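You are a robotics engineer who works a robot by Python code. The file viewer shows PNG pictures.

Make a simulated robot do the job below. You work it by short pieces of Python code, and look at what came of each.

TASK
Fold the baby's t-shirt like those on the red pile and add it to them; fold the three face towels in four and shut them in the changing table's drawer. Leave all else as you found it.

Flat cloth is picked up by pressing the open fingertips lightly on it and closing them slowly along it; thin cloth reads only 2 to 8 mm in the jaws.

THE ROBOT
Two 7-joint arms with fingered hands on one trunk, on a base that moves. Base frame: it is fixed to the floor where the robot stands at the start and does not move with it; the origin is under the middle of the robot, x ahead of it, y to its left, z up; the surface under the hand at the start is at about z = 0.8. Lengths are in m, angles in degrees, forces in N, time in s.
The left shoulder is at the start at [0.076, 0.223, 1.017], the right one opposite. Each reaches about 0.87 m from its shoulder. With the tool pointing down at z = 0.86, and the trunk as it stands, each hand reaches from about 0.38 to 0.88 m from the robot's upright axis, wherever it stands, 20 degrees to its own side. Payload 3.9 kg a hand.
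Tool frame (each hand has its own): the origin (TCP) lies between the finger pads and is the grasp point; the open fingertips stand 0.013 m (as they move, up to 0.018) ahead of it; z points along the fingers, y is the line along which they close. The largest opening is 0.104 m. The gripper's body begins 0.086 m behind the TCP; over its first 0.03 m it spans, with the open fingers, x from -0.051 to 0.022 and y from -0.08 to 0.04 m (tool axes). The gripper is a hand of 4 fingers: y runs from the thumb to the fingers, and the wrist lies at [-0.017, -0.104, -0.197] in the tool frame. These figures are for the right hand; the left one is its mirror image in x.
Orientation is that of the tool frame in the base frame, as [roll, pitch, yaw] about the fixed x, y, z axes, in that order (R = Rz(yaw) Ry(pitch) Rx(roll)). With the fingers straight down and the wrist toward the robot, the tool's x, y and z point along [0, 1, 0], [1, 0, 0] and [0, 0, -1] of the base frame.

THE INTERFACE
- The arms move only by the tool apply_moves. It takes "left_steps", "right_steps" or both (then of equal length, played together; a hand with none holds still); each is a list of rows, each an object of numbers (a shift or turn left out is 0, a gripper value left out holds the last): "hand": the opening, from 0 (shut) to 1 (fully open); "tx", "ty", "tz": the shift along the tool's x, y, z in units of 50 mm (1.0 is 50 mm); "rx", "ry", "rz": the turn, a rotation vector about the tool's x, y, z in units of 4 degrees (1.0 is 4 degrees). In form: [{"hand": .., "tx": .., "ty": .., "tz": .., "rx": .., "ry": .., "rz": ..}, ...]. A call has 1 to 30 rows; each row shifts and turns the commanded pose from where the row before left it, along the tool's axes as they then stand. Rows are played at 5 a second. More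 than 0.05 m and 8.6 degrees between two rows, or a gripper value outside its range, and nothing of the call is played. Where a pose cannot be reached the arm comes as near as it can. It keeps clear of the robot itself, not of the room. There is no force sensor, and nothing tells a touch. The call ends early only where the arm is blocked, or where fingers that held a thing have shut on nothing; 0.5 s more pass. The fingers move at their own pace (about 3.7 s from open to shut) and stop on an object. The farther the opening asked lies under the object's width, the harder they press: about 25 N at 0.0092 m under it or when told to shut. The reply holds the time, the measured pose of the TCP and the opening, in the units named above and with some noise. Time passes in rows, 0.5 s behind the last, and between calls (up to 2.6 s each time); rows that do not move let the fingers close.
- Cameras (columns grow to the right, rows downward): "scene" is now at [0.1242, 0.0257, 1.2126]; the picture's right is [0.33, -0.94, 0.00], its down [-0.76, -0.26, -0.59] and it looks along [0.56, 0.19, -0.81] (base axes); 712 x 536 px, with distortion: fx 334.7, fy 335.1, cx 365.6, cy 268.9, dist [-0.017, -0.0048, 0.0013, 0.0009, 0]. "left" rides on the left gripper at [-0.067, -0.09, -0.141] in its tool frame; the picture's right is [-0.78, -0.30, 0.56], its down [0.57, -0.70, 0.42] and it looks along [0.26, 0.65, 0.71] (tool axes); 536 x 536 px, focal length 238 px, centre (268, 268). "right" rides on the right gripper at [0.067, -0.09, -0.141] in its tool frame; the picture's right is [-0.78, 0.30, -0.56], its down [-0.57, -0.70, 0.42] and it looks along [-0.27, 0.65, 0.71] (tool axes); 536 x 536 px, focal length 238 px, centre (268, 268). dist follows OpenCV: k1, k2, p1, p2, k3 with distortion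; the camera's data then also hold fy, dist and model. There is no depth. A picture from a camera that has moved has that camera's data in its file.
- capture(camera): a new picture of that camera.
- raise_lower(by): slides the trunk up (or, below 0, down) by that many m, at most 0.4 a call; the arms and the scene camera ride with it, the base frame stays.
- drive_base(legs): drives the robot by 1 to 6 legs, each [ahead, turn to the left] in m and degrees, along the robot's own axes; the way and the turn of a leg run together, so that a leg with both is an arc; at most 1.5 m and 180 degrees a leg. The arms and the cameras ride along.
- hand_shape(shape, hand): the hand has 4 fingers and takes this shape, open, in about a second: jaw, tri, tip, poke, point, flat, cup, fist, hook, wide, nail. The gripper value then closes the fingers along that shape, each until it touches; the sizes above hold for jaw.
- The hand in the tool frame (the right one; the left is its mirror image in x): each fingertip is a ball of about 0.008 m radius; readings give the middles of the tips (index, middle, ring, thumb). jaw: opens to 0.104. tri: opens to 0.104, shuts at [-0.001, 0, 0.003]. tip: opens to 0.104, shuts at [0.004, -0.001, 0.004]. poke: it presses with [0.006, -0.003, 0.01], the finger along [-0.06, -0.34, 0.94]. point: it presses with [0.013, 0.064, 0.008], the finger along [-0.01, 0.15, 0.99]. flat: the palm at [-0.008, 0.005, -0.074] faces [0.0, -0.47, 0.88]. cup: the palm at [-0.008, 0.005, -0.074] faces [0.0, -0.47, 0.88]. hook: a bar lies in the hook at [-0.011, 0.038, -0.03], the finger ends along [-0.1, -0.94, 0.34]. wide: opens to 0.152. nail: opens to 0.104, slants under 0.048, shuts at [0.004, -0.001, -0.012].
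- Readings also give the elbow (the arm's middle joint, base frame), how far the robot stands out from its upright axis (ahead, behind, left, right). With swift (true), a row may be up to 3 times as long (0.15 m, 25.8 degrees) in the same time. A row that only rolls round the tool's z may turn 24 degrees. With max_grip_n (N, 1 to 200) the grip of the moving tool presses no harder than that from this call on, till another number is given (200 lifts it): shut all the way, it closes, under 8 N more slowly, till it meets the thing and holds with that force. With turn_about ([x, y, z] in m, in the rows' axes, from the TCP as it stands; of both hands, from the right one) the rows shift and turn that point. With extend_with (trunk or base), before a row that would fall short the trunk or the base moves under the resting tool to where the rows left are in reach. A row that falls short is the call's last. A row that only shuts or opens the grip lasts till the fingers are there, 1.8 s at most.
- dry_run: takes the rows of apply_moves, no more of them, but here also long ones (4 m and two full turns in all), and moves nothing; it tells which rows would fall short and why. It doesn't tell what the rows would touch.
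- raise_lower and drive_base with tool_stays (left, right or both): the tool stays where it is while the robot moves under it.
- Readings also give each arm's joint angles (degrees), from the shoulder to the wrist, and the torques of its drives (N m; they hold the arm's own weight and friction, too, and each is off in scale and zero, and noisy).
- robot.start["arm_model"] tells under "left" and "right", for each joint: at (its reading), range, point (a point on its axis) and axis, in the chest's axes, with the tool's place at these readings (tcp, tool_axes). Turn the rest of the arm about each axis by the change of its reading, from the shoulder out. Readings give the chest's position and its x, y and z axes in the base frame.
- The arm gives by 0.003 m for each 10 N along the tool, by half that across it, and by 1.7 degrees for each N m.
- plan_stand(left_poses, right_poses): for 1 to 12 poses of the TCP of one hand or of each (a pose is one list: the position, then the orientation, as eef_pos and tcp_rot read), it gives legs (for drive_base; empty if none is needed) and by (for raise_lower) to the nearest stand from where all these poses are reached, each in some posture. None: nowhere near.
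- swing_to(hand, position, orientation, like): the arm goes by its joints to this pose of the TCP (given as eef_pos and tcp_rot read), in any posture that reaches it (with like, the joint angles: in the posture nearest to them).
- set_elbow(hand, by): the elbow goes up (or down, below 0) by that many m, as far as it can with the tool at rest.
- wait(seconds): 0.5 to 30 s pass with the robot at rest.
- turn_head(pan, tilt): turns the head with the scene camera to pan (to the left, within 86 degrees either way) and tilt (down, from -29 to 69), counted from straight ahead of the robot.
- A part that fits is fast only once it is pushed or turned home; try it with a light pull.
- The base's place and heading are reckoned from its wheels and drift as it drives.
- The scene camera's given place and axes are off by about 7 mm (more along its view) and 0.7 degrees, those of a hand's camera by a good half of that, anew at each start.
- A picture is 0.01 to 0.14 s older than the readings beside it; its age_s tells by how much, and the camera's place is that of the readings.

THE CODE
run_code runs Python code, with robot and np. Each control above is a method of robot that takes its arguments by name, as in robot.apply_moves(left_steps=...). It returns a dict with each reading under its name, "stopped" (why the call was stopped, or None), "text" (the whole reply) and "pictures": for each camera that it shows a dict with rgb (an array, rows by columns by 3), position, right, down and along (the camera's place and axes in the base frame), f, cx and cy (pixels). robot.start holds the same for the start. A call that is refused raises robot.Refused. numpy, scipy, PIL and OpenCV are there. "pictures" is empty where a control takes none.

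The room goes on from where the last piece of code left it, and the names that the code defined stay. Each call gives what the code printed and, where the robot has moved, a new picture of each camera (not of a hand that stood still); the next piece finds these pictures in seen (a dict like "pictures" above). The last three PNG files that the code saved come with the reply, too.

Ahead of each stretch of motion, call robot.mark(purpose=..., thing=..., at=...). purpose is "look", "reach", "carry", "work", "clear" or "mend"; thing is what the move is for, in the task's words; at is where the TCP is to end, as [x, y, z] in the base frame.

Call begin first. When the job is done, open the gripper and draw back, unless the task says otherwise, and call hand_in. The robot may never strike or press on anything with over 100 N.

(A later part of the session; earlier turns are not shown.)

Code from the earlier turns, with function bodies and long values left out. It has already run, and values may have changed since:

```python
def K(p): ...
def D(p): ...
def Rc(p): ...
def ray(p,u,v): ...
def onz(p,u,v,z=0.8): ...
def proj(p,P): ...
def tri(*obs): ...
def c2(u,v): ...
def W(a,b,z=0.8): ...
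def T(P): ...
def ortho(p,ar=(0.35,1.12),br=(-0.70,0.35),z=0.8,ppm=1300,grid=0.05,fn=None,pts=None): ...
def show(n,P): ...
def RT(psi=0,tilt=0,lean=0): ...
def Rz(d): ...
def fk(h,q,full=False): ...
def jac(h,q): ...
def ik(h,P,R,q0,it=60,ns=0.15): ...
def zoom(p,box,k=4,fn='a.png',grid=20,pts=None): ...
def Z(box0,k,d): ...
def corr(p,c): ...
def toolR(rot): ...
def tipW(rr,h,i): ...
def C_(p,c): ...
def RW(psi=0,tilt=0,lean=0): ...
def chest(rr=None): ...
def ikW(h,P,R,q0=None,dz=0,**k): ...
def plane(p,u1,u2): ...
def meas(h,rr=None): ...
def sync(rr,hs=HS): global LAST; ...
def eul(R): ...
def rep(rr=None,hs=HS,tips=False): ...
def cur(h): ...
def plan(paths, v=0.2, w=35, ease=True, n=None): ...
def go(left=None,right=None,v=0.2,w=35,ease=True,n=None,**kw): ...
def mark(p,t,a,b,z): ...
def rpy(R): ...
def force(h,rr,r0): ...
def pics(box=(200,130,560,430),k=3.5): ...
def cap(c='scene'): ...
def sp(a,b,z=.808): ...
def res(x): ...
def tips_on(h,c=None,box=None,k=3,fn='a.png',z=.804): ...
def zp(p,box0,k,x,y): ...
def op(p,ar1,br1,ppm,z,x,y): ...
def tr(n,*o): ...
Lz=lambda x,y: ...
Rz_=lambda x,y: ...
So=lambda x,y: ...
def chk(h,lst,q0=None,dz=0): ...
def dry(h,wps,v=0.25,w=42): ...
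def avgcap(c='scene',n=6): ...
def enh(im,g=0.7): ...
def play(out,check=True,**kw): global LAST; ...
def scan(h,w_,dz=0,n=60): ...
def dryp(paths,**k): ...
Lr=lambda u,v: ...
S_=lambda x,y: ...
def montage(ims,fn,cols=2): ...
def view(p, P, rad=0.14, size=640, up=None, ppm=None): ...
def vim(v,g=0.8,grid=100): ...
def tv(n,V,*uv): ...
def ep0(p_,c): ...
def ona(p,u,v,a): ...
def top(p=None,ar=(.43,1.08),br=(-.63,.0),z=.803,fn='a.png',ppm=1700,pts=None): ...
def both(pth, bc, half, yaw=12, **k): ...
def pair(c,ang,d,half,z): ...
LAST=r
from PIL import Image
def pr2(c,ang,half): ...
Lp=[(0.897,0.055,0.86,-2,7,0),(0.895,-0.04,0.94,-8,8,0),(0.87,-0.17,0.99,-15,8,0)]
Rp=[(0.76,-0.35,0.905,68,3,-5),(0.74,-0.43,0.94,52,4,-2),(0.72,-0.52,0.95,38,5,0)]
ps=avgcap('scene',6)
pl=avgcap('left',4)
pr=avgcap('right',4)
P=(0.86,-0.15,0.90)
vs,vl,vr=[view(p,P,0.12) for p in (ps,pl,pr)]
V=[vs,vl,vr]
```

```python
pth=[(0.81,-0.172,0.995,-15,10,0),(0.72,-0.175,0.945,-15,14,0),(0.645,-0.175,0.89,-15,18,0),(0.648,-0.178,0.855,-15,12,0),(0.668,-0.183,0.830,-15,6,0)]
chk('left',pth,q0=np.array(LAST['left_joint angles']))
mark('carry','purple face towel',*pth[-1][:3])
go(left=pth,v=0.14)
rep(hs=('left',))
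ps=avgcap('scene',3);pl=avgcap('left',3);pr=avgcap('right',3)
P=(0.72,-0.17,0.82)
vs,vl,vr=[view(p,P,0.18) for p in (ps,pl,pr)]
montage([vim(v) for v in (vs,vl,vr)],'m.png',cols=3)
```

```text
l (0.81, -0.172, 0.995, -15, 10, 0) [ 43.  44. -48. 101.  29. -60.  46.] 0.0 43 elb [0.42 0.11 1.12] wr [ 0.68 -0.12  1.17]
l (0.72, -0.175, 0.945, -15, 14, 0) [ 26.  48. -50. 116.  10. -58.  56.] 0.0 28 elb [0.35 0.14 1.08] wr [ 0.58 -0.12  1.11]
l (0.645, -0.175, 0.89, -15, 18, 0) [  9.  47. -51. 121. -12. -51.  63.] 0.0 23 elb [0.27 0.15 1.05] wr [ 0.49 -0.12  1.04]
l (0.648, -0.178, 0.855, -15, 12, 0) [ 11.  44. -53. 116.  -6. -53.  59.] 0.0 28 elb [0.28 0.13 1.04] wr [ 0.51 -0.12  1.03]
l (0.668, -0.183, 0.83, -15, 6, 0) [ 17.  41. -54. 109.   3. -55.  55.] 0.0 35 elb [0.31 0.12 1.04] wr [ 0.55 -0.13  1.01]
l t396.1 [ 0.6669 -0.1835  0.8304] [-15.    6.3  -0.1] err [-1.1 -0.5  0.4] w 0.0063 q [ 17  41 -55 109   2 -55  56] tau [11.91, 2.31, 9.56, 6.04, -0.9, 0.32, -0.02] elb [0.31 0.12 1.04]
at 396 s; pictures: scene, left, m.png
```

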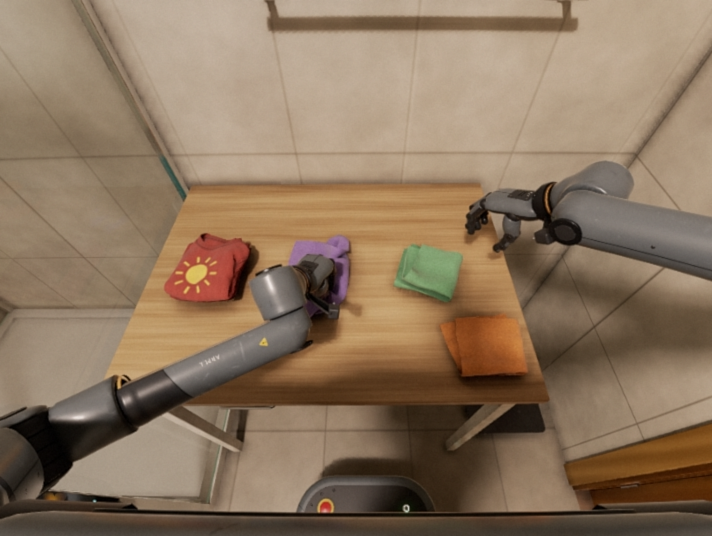

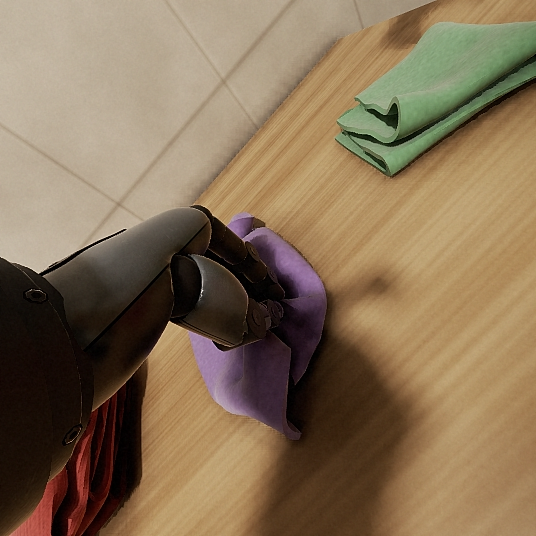

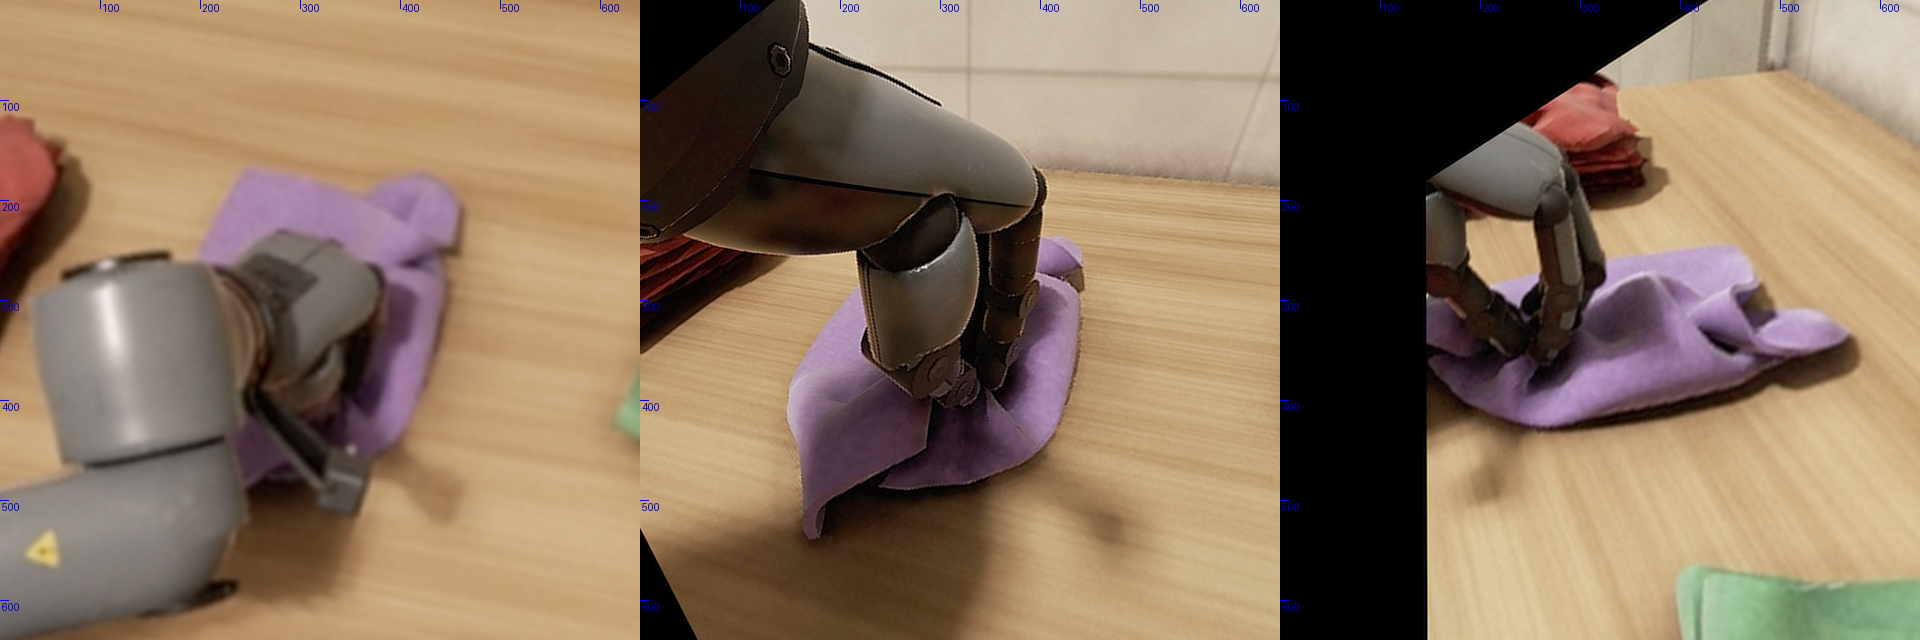

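```python
mark('clear','purple face towel',0.62,-0.06,0.93)
go(left=[(0.668,-0.183,0.834,-15,6,0,0.30)],n=4,ease=False)
pth=[(0.665,-0.178,0.885,-15,6,0,0.40),(0.63,-0.075,0.925,-22,6,0,0.42)]
chk('left',pth,q0=np.array(LAST['left_joint angles']))
go(left=pth,v=0.16)
rep(hs=('left',))
ps=avgcap('scene',6);pl=avgcap('left',4);pr=avgcap('right',4)
P=(0.72,-0.17,0.82)
vs,vl,vr=[view(p,P,0.17) for p in (ps,pl,pr)]
montage([vim(v) for v in (vs,vl,vr)],'m.png',cols=3)
```

```text
l (0.665, -0.178, 0.885, -15, 6, 0, 0.4) [ 19.  45. -52. 118.   9. -62.  55.] 0.0 26 elb [0.32 0.13 1.06] wr [ 0.55 -0.13  1.07]
l (0.63, -0.075, 0.925, -22, 6, 0, 0.42) [  8.  71. -39. 131.  25. -47.  46.] 0.0 13 elb [0.26 0.22 1.15] wr [ 0.52 -0.01  1.11]
!! stopped in row 7 (left hand): the arm was blocked; the commanded pose is now the measured one []
STOPPED stopped in row 7 (left hand): the arm was blocked; the commanded pose is now the measured one
l t399.6 [ 0.6341 -0.0921  0.9234] [-21.2   6.5  -0.4] err [  4.1 -17.1  -1.6] w 0.0426 q [  9  67 -40 130  23 -50  47] tau [10.76, 4.87, 10.22, 4.09, -1.0, 0.33, 0.11] elb [0.27 0.21 1.13]
Traceback (most recent call last):
  File "code137", line 5, in <module>
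    go(left=pth,v=0.16)
    ~~^^^^^^^^^^^^^^^^^
  File "code11", line 63, in go
    return play(plan({h:p for h,p in(('left',left),('right',right)) if p},v,w,ease,n),**kw)
  File "code40", line 15, in play
    print('!!',rr['stopped'],[l for l in rr['text'].split('\n') if 'short' in l or 'reach' in l]);rep(rr,list(out));sync(rr,list(out));raise RuntimeError('stopped')
                                                                                                                                       ^^^^^^^^^^^^^^^^^^^^^^^^^^^^^
RuntimeError: stopped
at 400 s; pictures: scene, left
```

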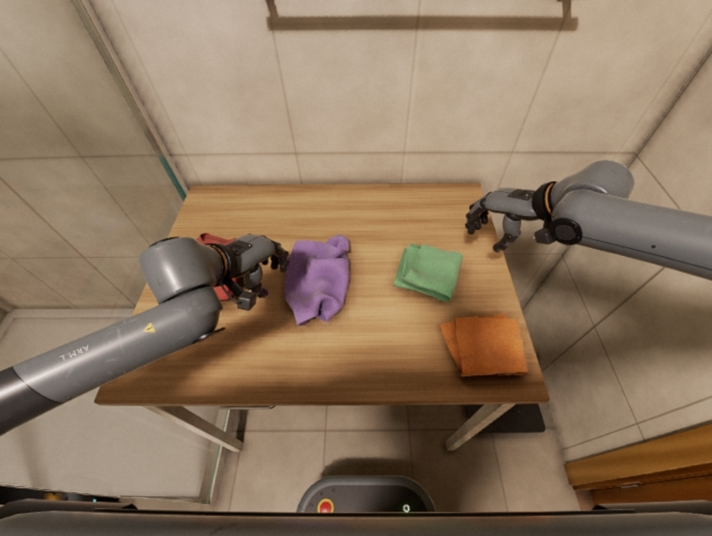

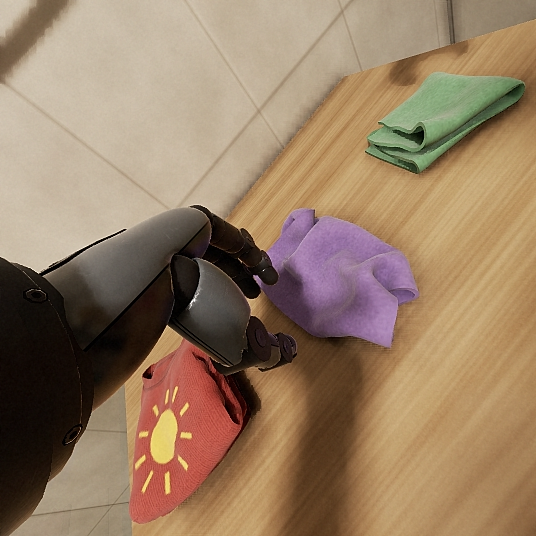

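```python
print(LAST['text'][:600])
robot.mark(purpose='mend',thing='left elbow away from the shower glass',at=[round(float(x),3) for x in LAST['left_eef_pos']])
r=robot.set_elbow(hand='left',by=-0.12);LAST=r;rep(hs=('left',))
_go=go
def go(left=None,right=None,**k):
    if left:
        q=np.array(LAST['left_joint angles'],float);L=cur('left');mx=-9
        for wp in left:
            wp=list(wp)+[None]*(7-len(wp));L=[L[i] if x is None else x for i,x in enumerate(wp)]
            q,e,m,pts=ikW('left',W(*L[:3]),RW(*L[3:6]),q);mx=max(mx,pts[3][1])
        if mx>ELB: raise RuntimeError('left elbow would go to b=%.3f'%mx)
    return _go(left=left,right=right,**k)
ELB=0.18
ps=avgcap('scene',6)
old=np.array(Image.open('sc.png').resize((712,536),Image.LANCZOS)).astype(int)
d=np.clip(128+2*(ps['rgb'].astype(int)-old),0,255).astype('uint8')
Image.fromarray(np.hstack([old.astype('uint8')[:, :356],ps['rgb'][:, :356],d[:, :356]])).resize((1602,804),Image.LANCZOS).save('d.png')
pl=avgcap('left',4);pr=avgcap('right',4)
P=(0.72,-0.17,0.82)
vs,vl,vr=[view(p,P,0.15) for p in (ps,pl,pr)]
montage([vim(v) for v in (vs,vl,vr)],'m.png',cols=3)
```

```text
time_s: 399.6
left_eef_pos: [0.632, 0.1056, 0.9234]
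left_tcp_rot: [173.5, 0.4, 86.5]
left_gripper_width: 0.0426
left_shape: jaw
left_fingertips: [[-0.0088, 0.0289, 0.0039], [0.0107, 0.029, 0.0032], [0.0322, 0.0302, 0.0006], [-0.0002, -0.0304, 0.0024]]
left_joint angles: [9.2, 66.9, -40.1, 130.5, 22.9, -49.8, 47.2]
left_joint torques: [10.76, 4.87, 10.22, 4.09, -1.0, 0.33, 0.11]
left_elbow: [0.1909, 0.2802, 1.1299]
right_eef_pos: [0.8451, -0.2768, 0.9498]
right_tcp_rot: [175.1, 0.1, 145.7]
right_gripper_width: 0.0426
right_shape: jaw
right_fingertips: [[0.0096, 0.0288, 0.0043], [-0.0112, 0.0292
l t401.0 [ 0.6342 -0.0915  0.9237] [-21.3   6.5  -0.5] err [0.1 0.6 0.3] w 0.0426 q [ -4  37 -21 130  22 -66  18] tau [9.61, 3.42, 6.46, 6.85, -0.88, 0.46, 0.14] elb [0.22 0.12 1.02]
at 401 s; pictures: scene, d.png, m.png
```

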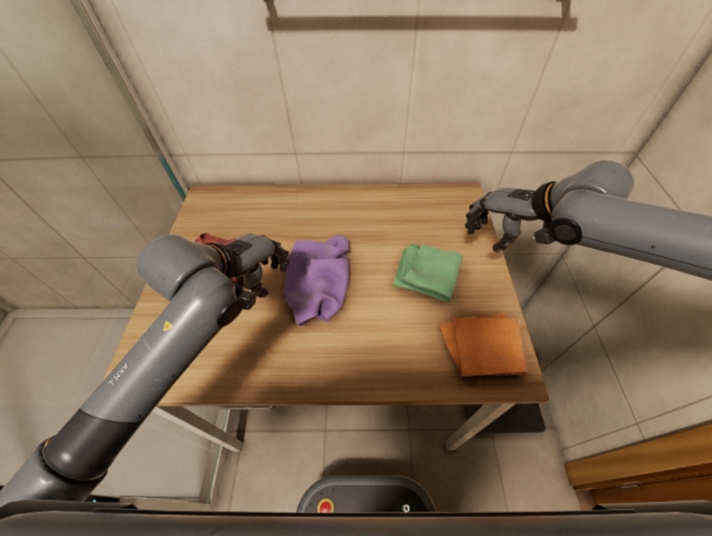

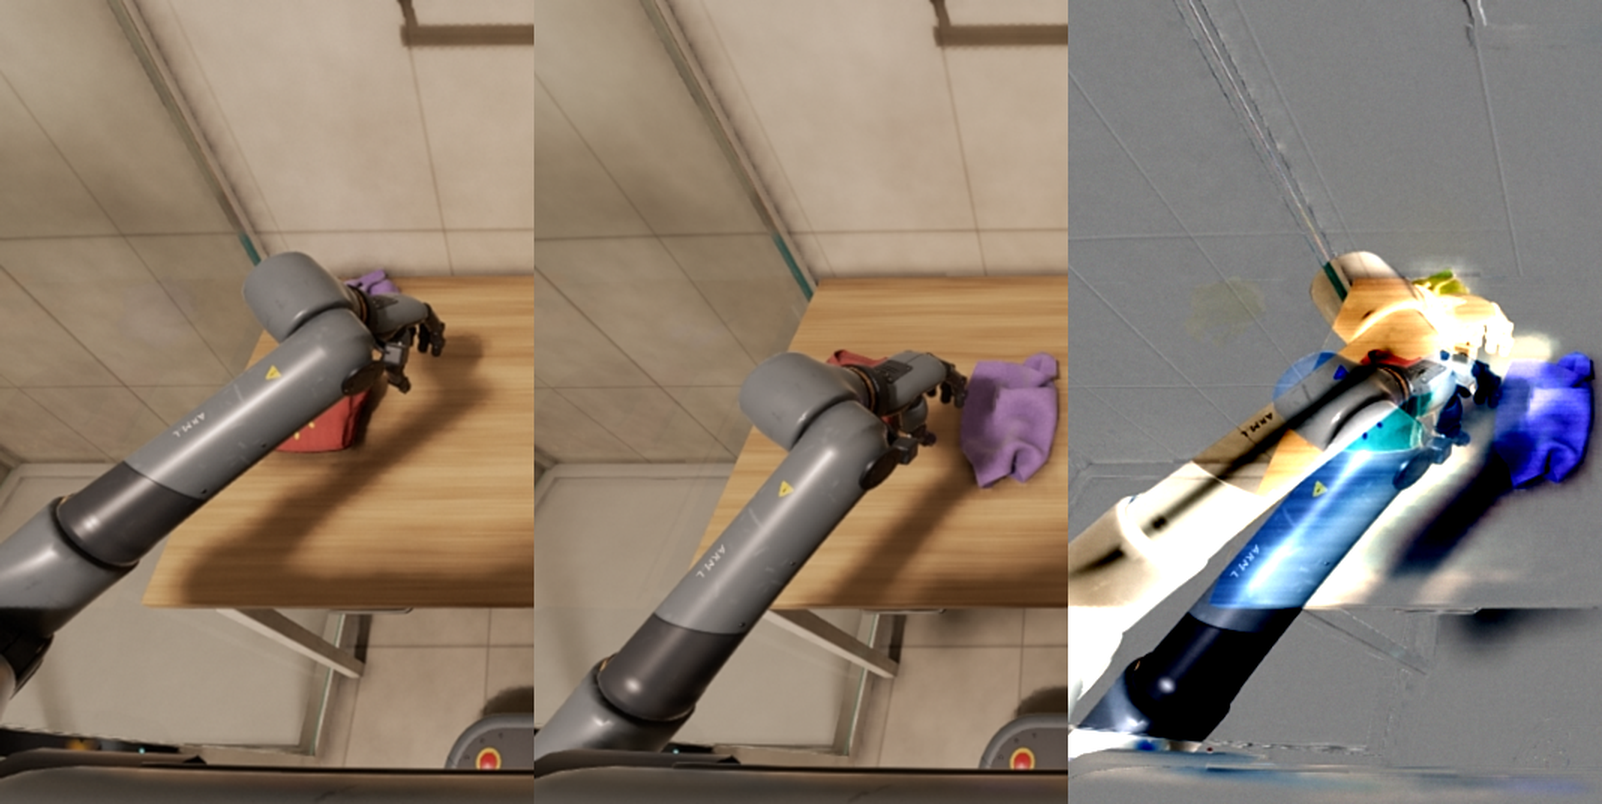

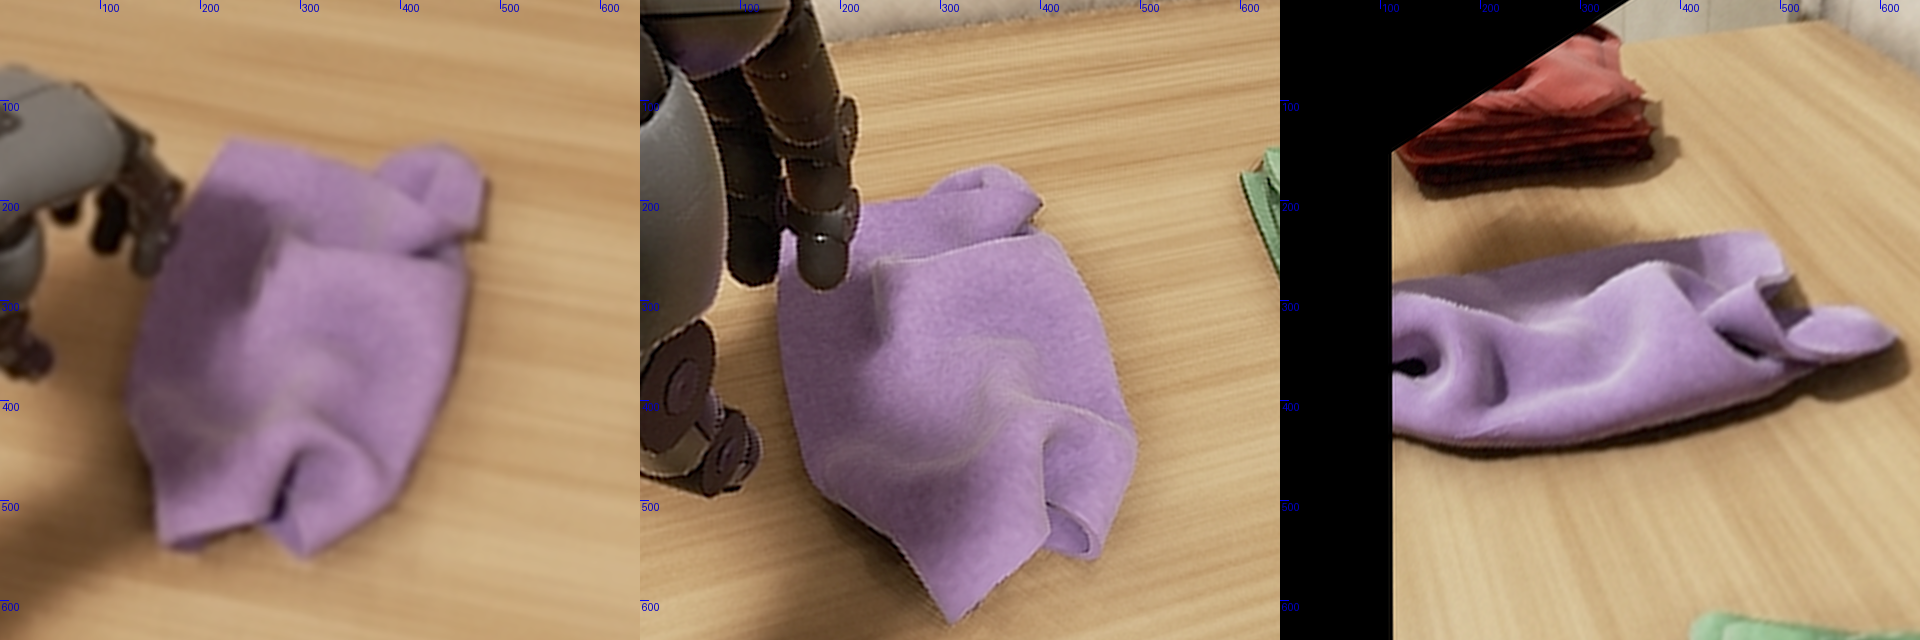

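```python
V=[vs,vl]
Q1=tv('Q1',V,(163,547),(314,623))
tv('right edge pt',V,(272,520),(409,530))
tv('left edge pt',V,(152,468),(255,535))
tv('left fold',V,(130,400),(175,480))
tv('loop',V,(305,557),(455,558))
tv('ridge',V,(300,415),(400,400))
top(pl,ar=(0.55,0.75),br=(-0.26,-0.06),z=0.812,fn='t1.png',ppm=3500)
top(ps,ar=(0.55,0.88),br=(-0.30,-0.02),z=0.812,fn='t2.png',ppm=2200)
```

```text
Q1 [ 0.5856 -0.1321  0.825 ] [0. 0.]
right edge pt [ 0.6092 -0.1737  0.8229] [0.0002 0.0002]
left edge pt [ 0.6156 -0.1194  0.8355] [0.0004 0.0004]
left fold [ 0.6612 -0.0934  0.8101] [0.0019 0.0019]
loop [ 0.6006 -0.1897  0.8107] [0.0009 0.0009]
ridge [ 0.6423 -0.1787  0.8568] [0.0006 0.0006]
at 401 s; pictures: t1.png, t2.png
```

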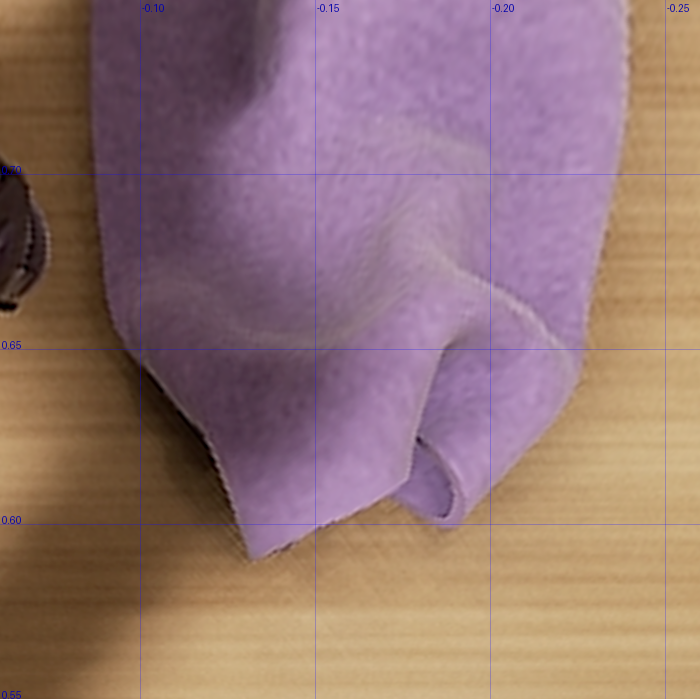

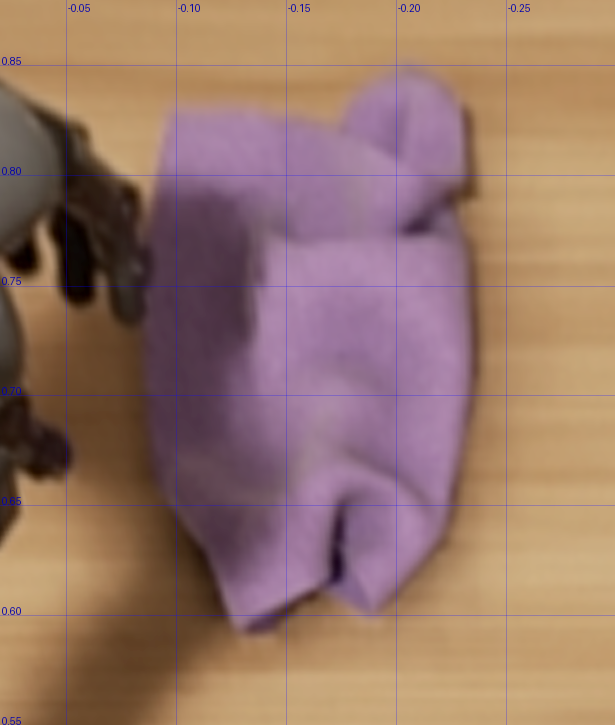

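```python
u=np.array([np.cos(np.radians(-17)),np.sin(np.radians(-17))]);q1=Q1[:2]
pth=[(*(q1+0.008*u),0.875,-12,28,0,0.42),(*(q1+0.004*u),0.838,-12,35,0,0.42),(*(q1+0.030*u),0.8335,-12,35,0,0.40)]
chk('left',pth,q0=np.array(LAST['left_joint angles']))
mark('reach','purple face towel',*pth[-1][:3])
go(left=pth,v=0.07,w=30)
rep(hs=('left',))
p1=avgcap('left',3);p0=avgcap('scene',3)
P=(0.61,-0.14,0.83)
montage([vim(view(p,P,0.07)) for p in (p1,p0)],'m.png',cols=2)
```

```text
l (np.float64(0.5932210539402232), np.float64(-0.13448050546284498), 0.875, -12, 28, 0, 0.42) [-26.  24. -31. 122. -30. -30.  42.] 0.0 22 elb [0.1  0.05 1.  ] wr [ 0.42 -0.08  1.  ]
l (np.float64(0.589395834916371), np.float64(-0.13331101864395403), 0.838, -12, 35, 0, 0.42) [-32.  12. -24. 110. -51.  -7.  52.] 0.0 34 elb [ 0.07 -0.01  1.  ] wr [ 0.4  -0.08  0.94]
l (np.float64(0.61425975857141), np.float64(-0.1409126829667452), 0.8335, -12, 35, 0, 0.4) [-26.  13. -25. 106. -55.  -9.  60.] 0.0 36 elb [0.1  0.   0.99] wr [ 0.42 -0.08  0.93]
l t403.7 [ 0.6145 -0.1409  0.8338] [-11.9  35.1   0.1] err [ 0.2 -0.   0.3] w 0.042 q [-29   6 -24 109 -31 -10  27] tau [2.33, -1.29, -0.16, 8.77, -0.67, 0.61, 0.1] elb [ 0.09 -0.04  0.99]
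at 404 s; pictures: scene, left, m.png
```

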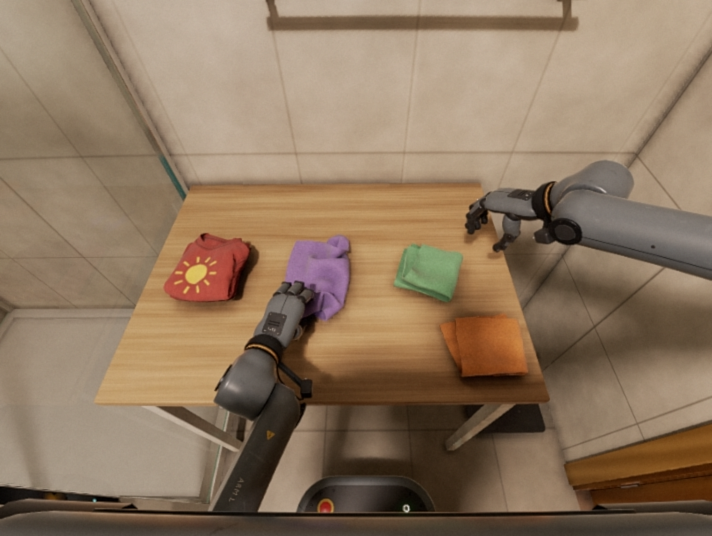

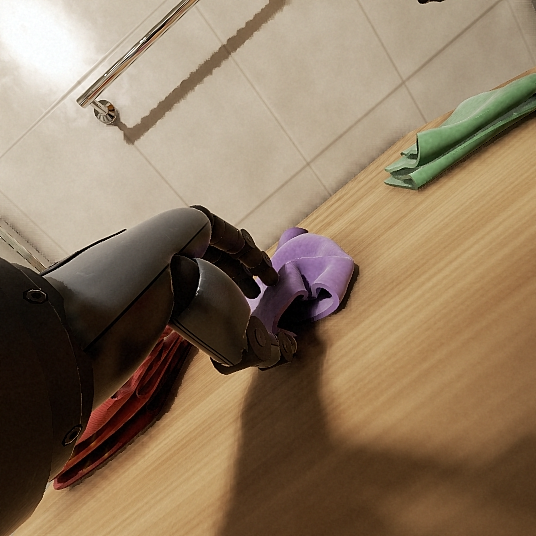

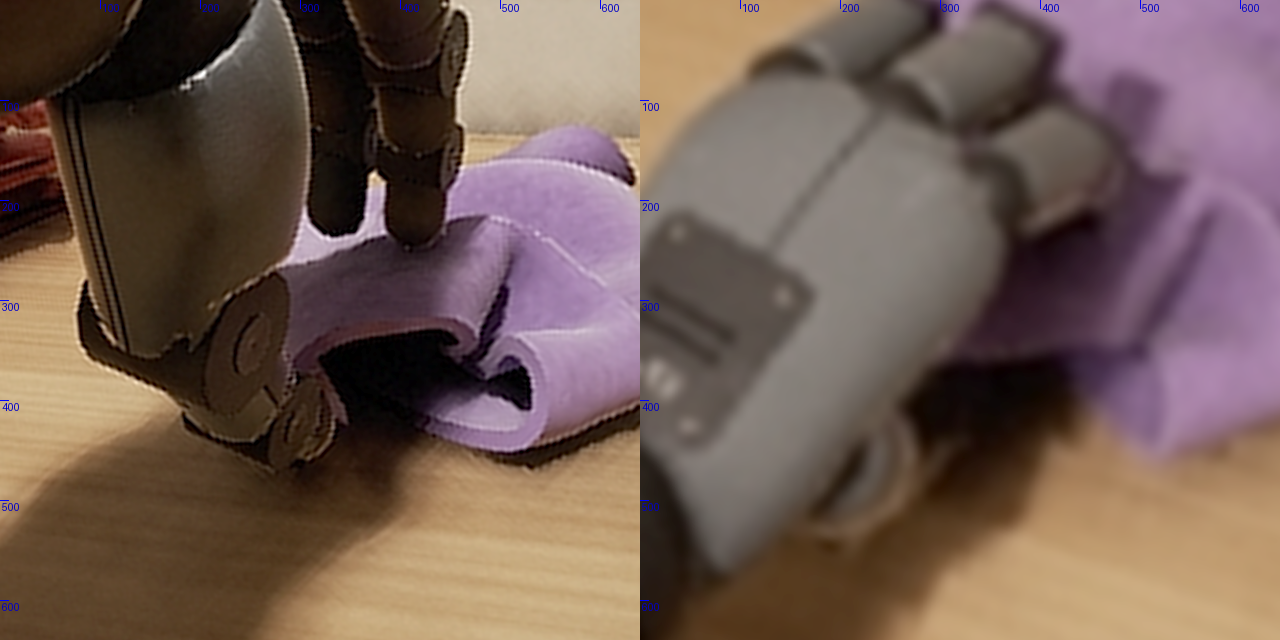

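```python
go(left=[(*(q1+0.030*u),0.830,-12,33,0,0.0)],n=7,ease=False,max_grip_n=18)
rep(hs=('left',))
p1=avgcap('left',2)
pth=[(0.63,-0.135,0.90,-12,28,0),(0.70,-0.16,1.02,-12,22,0),(0.80,-0.22,1.135,-14,18,0)]
chk('left',pth,q0=np.array(LAST['left_joint angles']))
mark('carry','purple face towel',*pth[-1][:3])
go(left=pth,v=0.17)
rep(hs=('left',))
ps=avgcap('scene',2);pl=avgcap('left',2);pr=avgcap('right',2)
P=(0.80,-0.22,0.96)
vs,vl,vr=[view(p,P,0.2) for p in (ps,pl,pr)]
montage([vim(v) for v in (vs,vl,vr)],'m.png',cols=3)
```

```text
l t405.6 [ 0.6142 -0.1412  0.8302] [-12.   33.    0.2] err [-0.1 -0.3  0.2] w 0.0114 q [-28   7 -25 110 -30 -13  28] tau [3.06, -1.3, 0.41, 8.35, -0.63, 0.65, 0.06] elb [ 0.09 -0.03  0.99]
l (0.63, -0.135, 0.9, -12, 28, 0) [-17.  27. -31. 123. -23. -36.  41.] 0.0 21 elb [0.14 0.07 1.  ] wr [ 0.45 -0.08  1.02]
l (0.7, -0.16, 1.02, -12, 22, 0) [ 11.  30. -31. 127.   0. -67.  37.] 0.0 17 elb [0.29 0.08 1.01] wr [ 0.54 -0.11  1.16]
l (0.8, -0.22, 1.135, -14, 18, 0) [ 47.  32. -35. 108.  22. -78.  42.] 0.0 36 elb [0.45 0.06 1.11] wr [ 0.65 -0.16  1.29]
l t408.7 [ 0.8007 -0.2196  1.1349] [-13.8  18.    0.2] err [ 0.7  0.4 -0.1] w 0.0078 q [ 41  12 -21 105   8 -83  25] tau [19.28, 0.76, 5.07, 6.11, -0.84, 0.7, 0.09] elb [ 0.43 -0.03  1.06]
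at 412 s; pictures: scene, left, m.png
```

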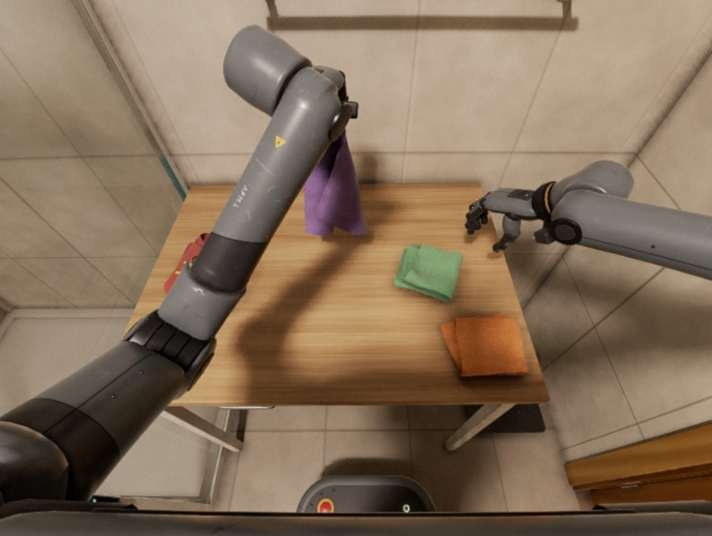

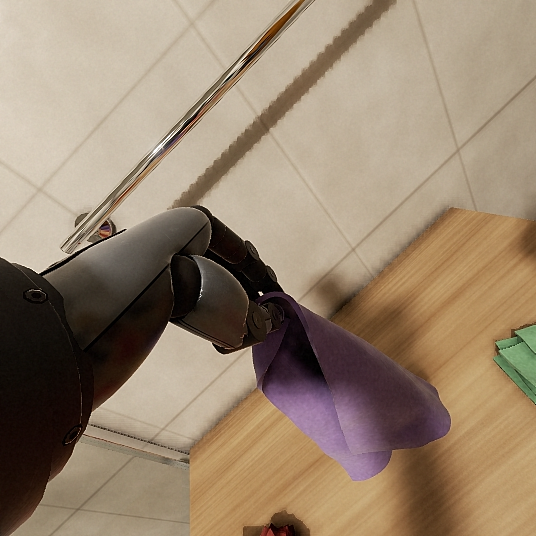

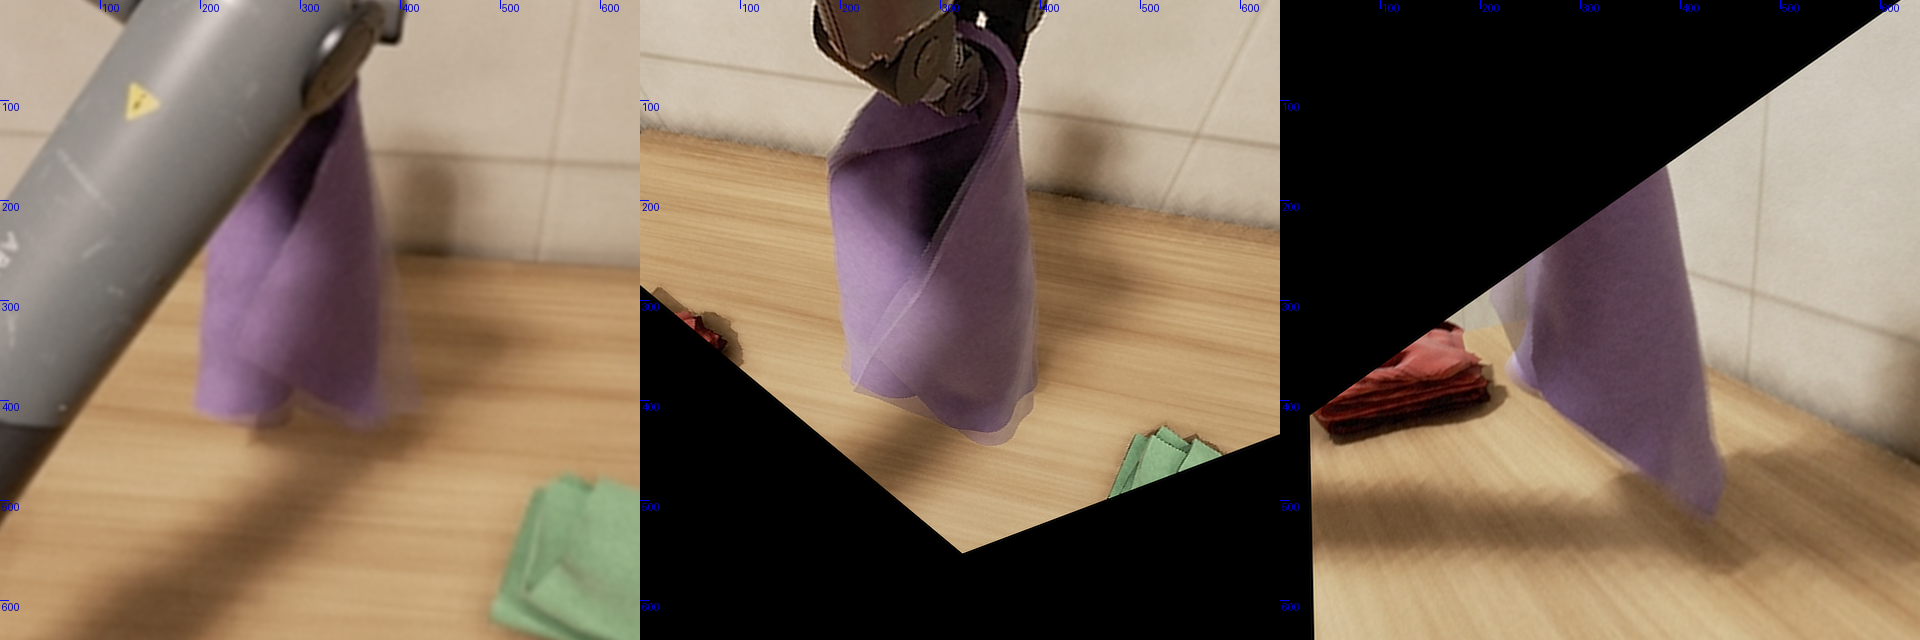

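```python
ps=avgcap('scene',5);pl=avgcap('left',4);pr=avgcap('right',4)
P=(0.79,-0.22,0.94)
vs,vl,vr=[view(p,P,0.16) for p in (ps,pl,pr)]
montage([vim(v,g=0.75) for v in (vs,vl,vr)],'m.png',cols=3)
```

```text
at 416 s; pictures: m.png
```

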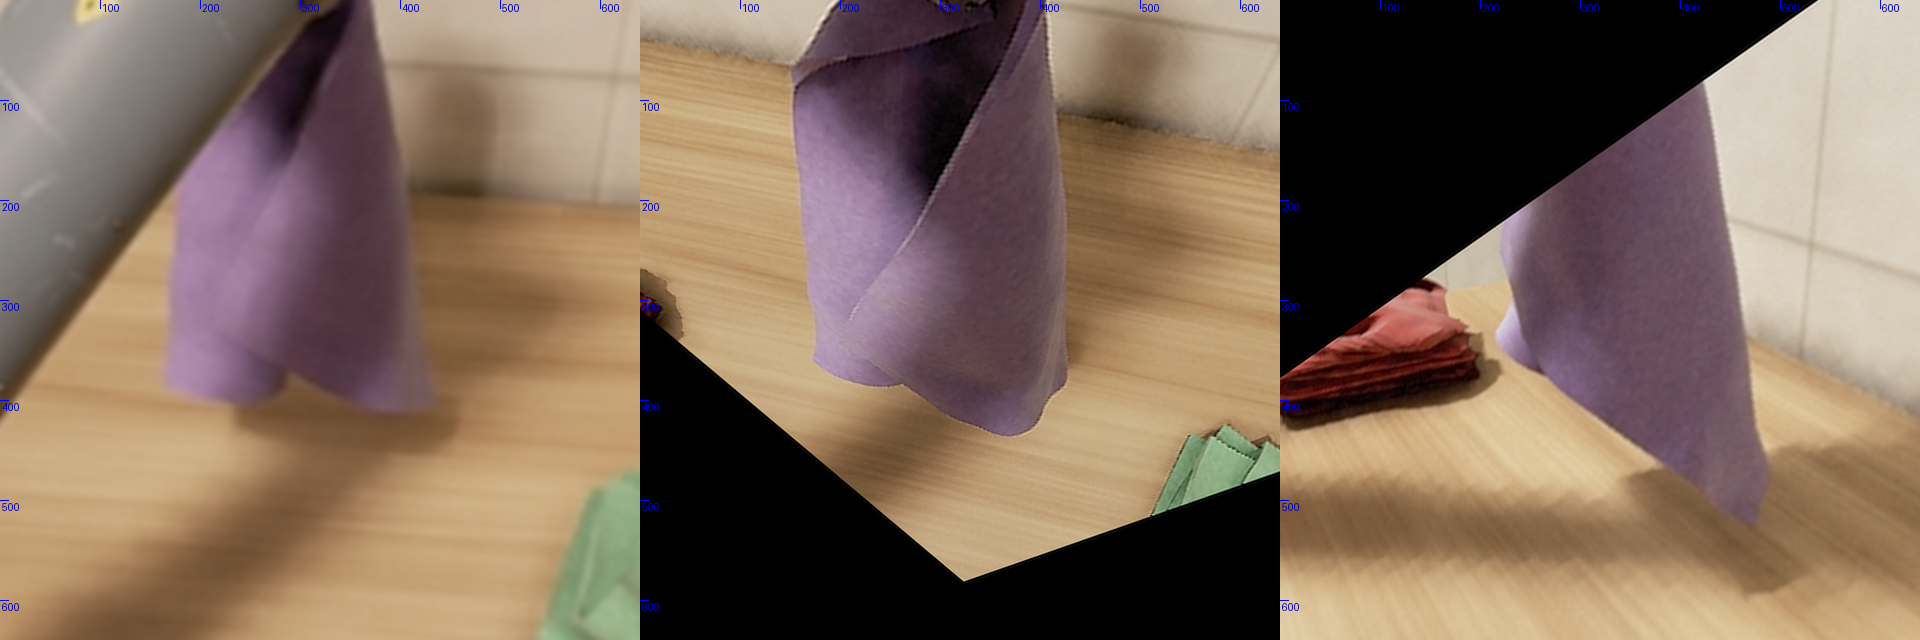

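```python
pth=[(0.73,-0.25,1.135,-6,26,0),(0.685,-0.262,1.11,1,30,0),(0.72,-0.218,1.04,1,24,0),(0.785,-0.14,0.94,0,12,0),(0.84,-0.075,0.865,-4,2,0),(0.862,-0.048,0.835,-6,-2,0)]
chk('left',pth,q0=np.array(LAST['left_joint angles']))
dryp({'left':pth},v=0.15)
```

```text
l (0.73, -0.25, 1.135, -6, 26, 0) [ 33.  14. -35. 119.  -9. -86.  42.] 0.0 25 elb [ 0.4  -0.01  1.03] wr [ 0.55 -0.21  1.27]
l (0.685, -0.262, 1.11, 1, 30, 0) [ 23.   7. -43. 121. -30. -87.  46.] 0.0 23 elb [ 0.34 -0.04  1.  ] wr [ 0.5  -0.25  1.23]
l (0.72, -0.218, 1.04, 1, 24, 0) [ 19.  14. -38. 116. -21. -79.  47.] 0.0 28 elb [ 0.33 -0.    0.99] wr [ 0.54 -0.2   1.18]
l (0.785, -0.14, 0.94, 0, 12, 0) [ 23.  23. -31. 100.   0. -68.  44.] 0.0 44 elb [0.35 0.04 1.02] wr [ 0.64 -0.12  1.11]
l (0.84, -0.075, 0.865, -4, 2, 0) [ 33.  28. -33.  76.  21. -57.  32.] 0.0 51 elb [0.4  0.05 1.05] wr [ 0.73 -0.05  1.06]
l (0.862, -0.048, 0.835, -6, -2, 0) [ 40.  28. -36.  61.  32. -51.  24.] 0.0 51 elb [0.43 0.05 1.08] wr [ 0.77 -0.02  1.04]
19 every row is in reach
at 416 s; pictures: scene
```

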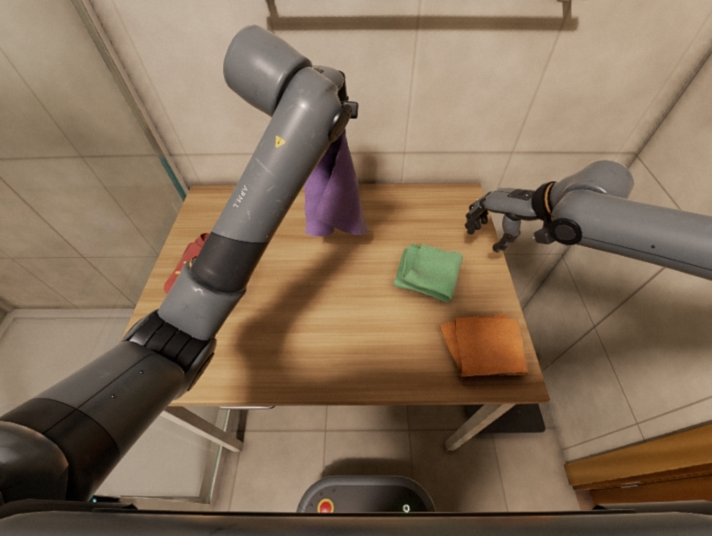

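```python
pth=[(0.73,-0.245,1.135,-6,26,0),(0.685,-0.252,1.11,1,30,0),(0.718,-0.213,1.04,1,24,0),(0.783,-0.138,0.94,0,12,0),(0.838,-0.075,0.868,-4,2,0),(0.860,-0.05,0.842,-6,-2,0)]
mark('work','purple face towel',*pth[-1][:3])
go(left=pth,v=0.15)
rep(hs=('left',))
ps=avgcap('scene',5);pl=avgcap('left',4);pr=avgcap('right',4)
P=(0.74,-0.17,0.82)
vs,vl,vr=[view(p,P,0.17) for p in (ps,pl,pr)]
montage([vim(v,g=0.8) for v in (vs,vl,vr)],'m.png',cols=3)
```

```text
l t420.5 [ 0.8599 -0.0491  0.8421] [-6.  -1.7 -0.2] err [-0.1  0.9  0.1] w 0.0075 q [ 38  24 -28  63  27 -55  19] tau [21.85, 4.2, 6.96, 6.69, -0.84, 0.41, 0.12] elb [0.42 0.03 1.06]
at 421 s; pictures: scene, left, m.png
```

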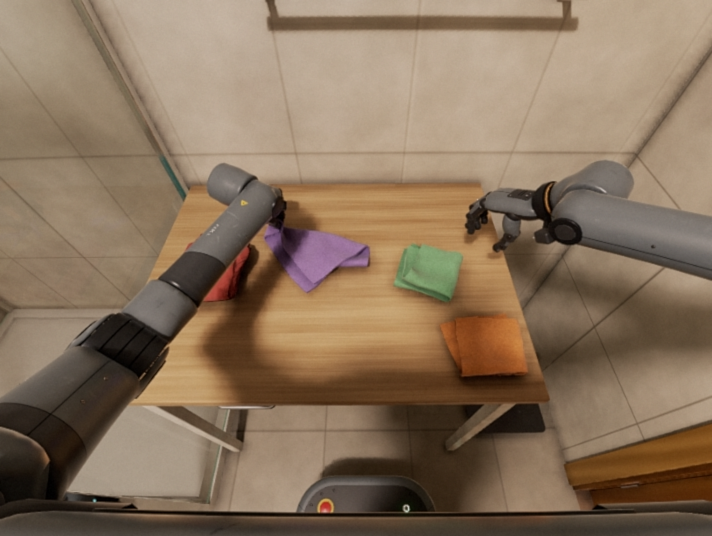

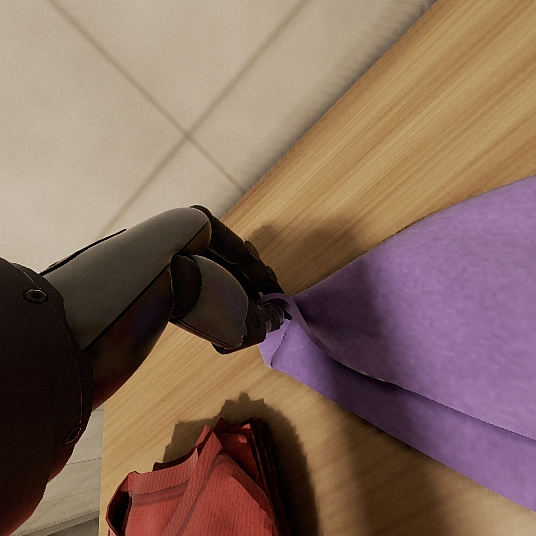

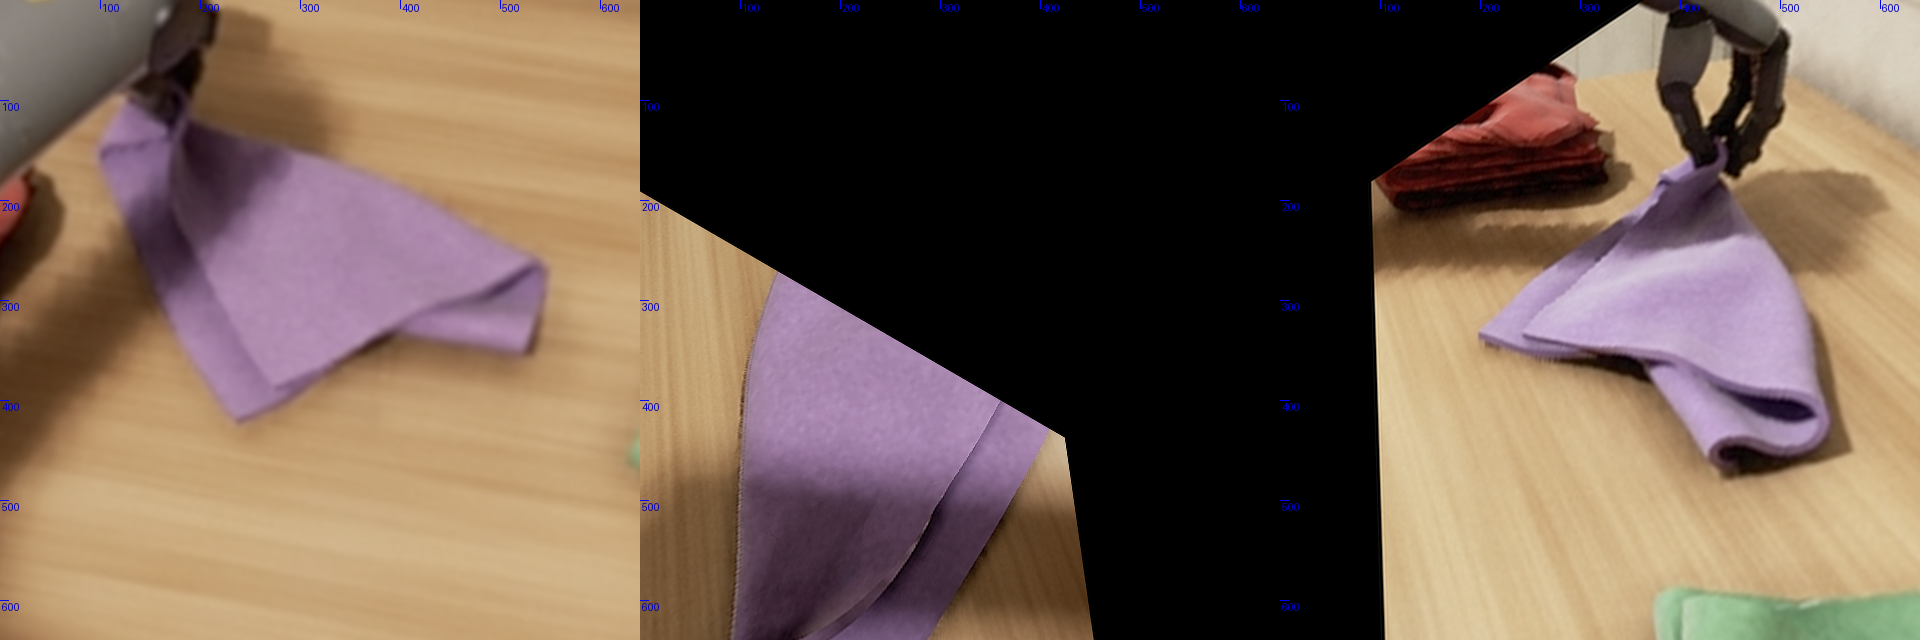

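```python
P=(0.70,-0.16,0.81)
ps=avgcap('scene',10);pr=avgcap('right',8)
vs,vr=[view(p,P,0.07) for p in (ps,pr)]
montage([vim(v,g=1.0) for v in (vs,vr)],'m.png',cols=2)
top(ps,ar=(0.62,0.90),br=(-0.32,-0.0),z=0.808,fn='t2.png',ppm=2400)
```

```text
at 421 s; pictures: m.png, t2.png
```

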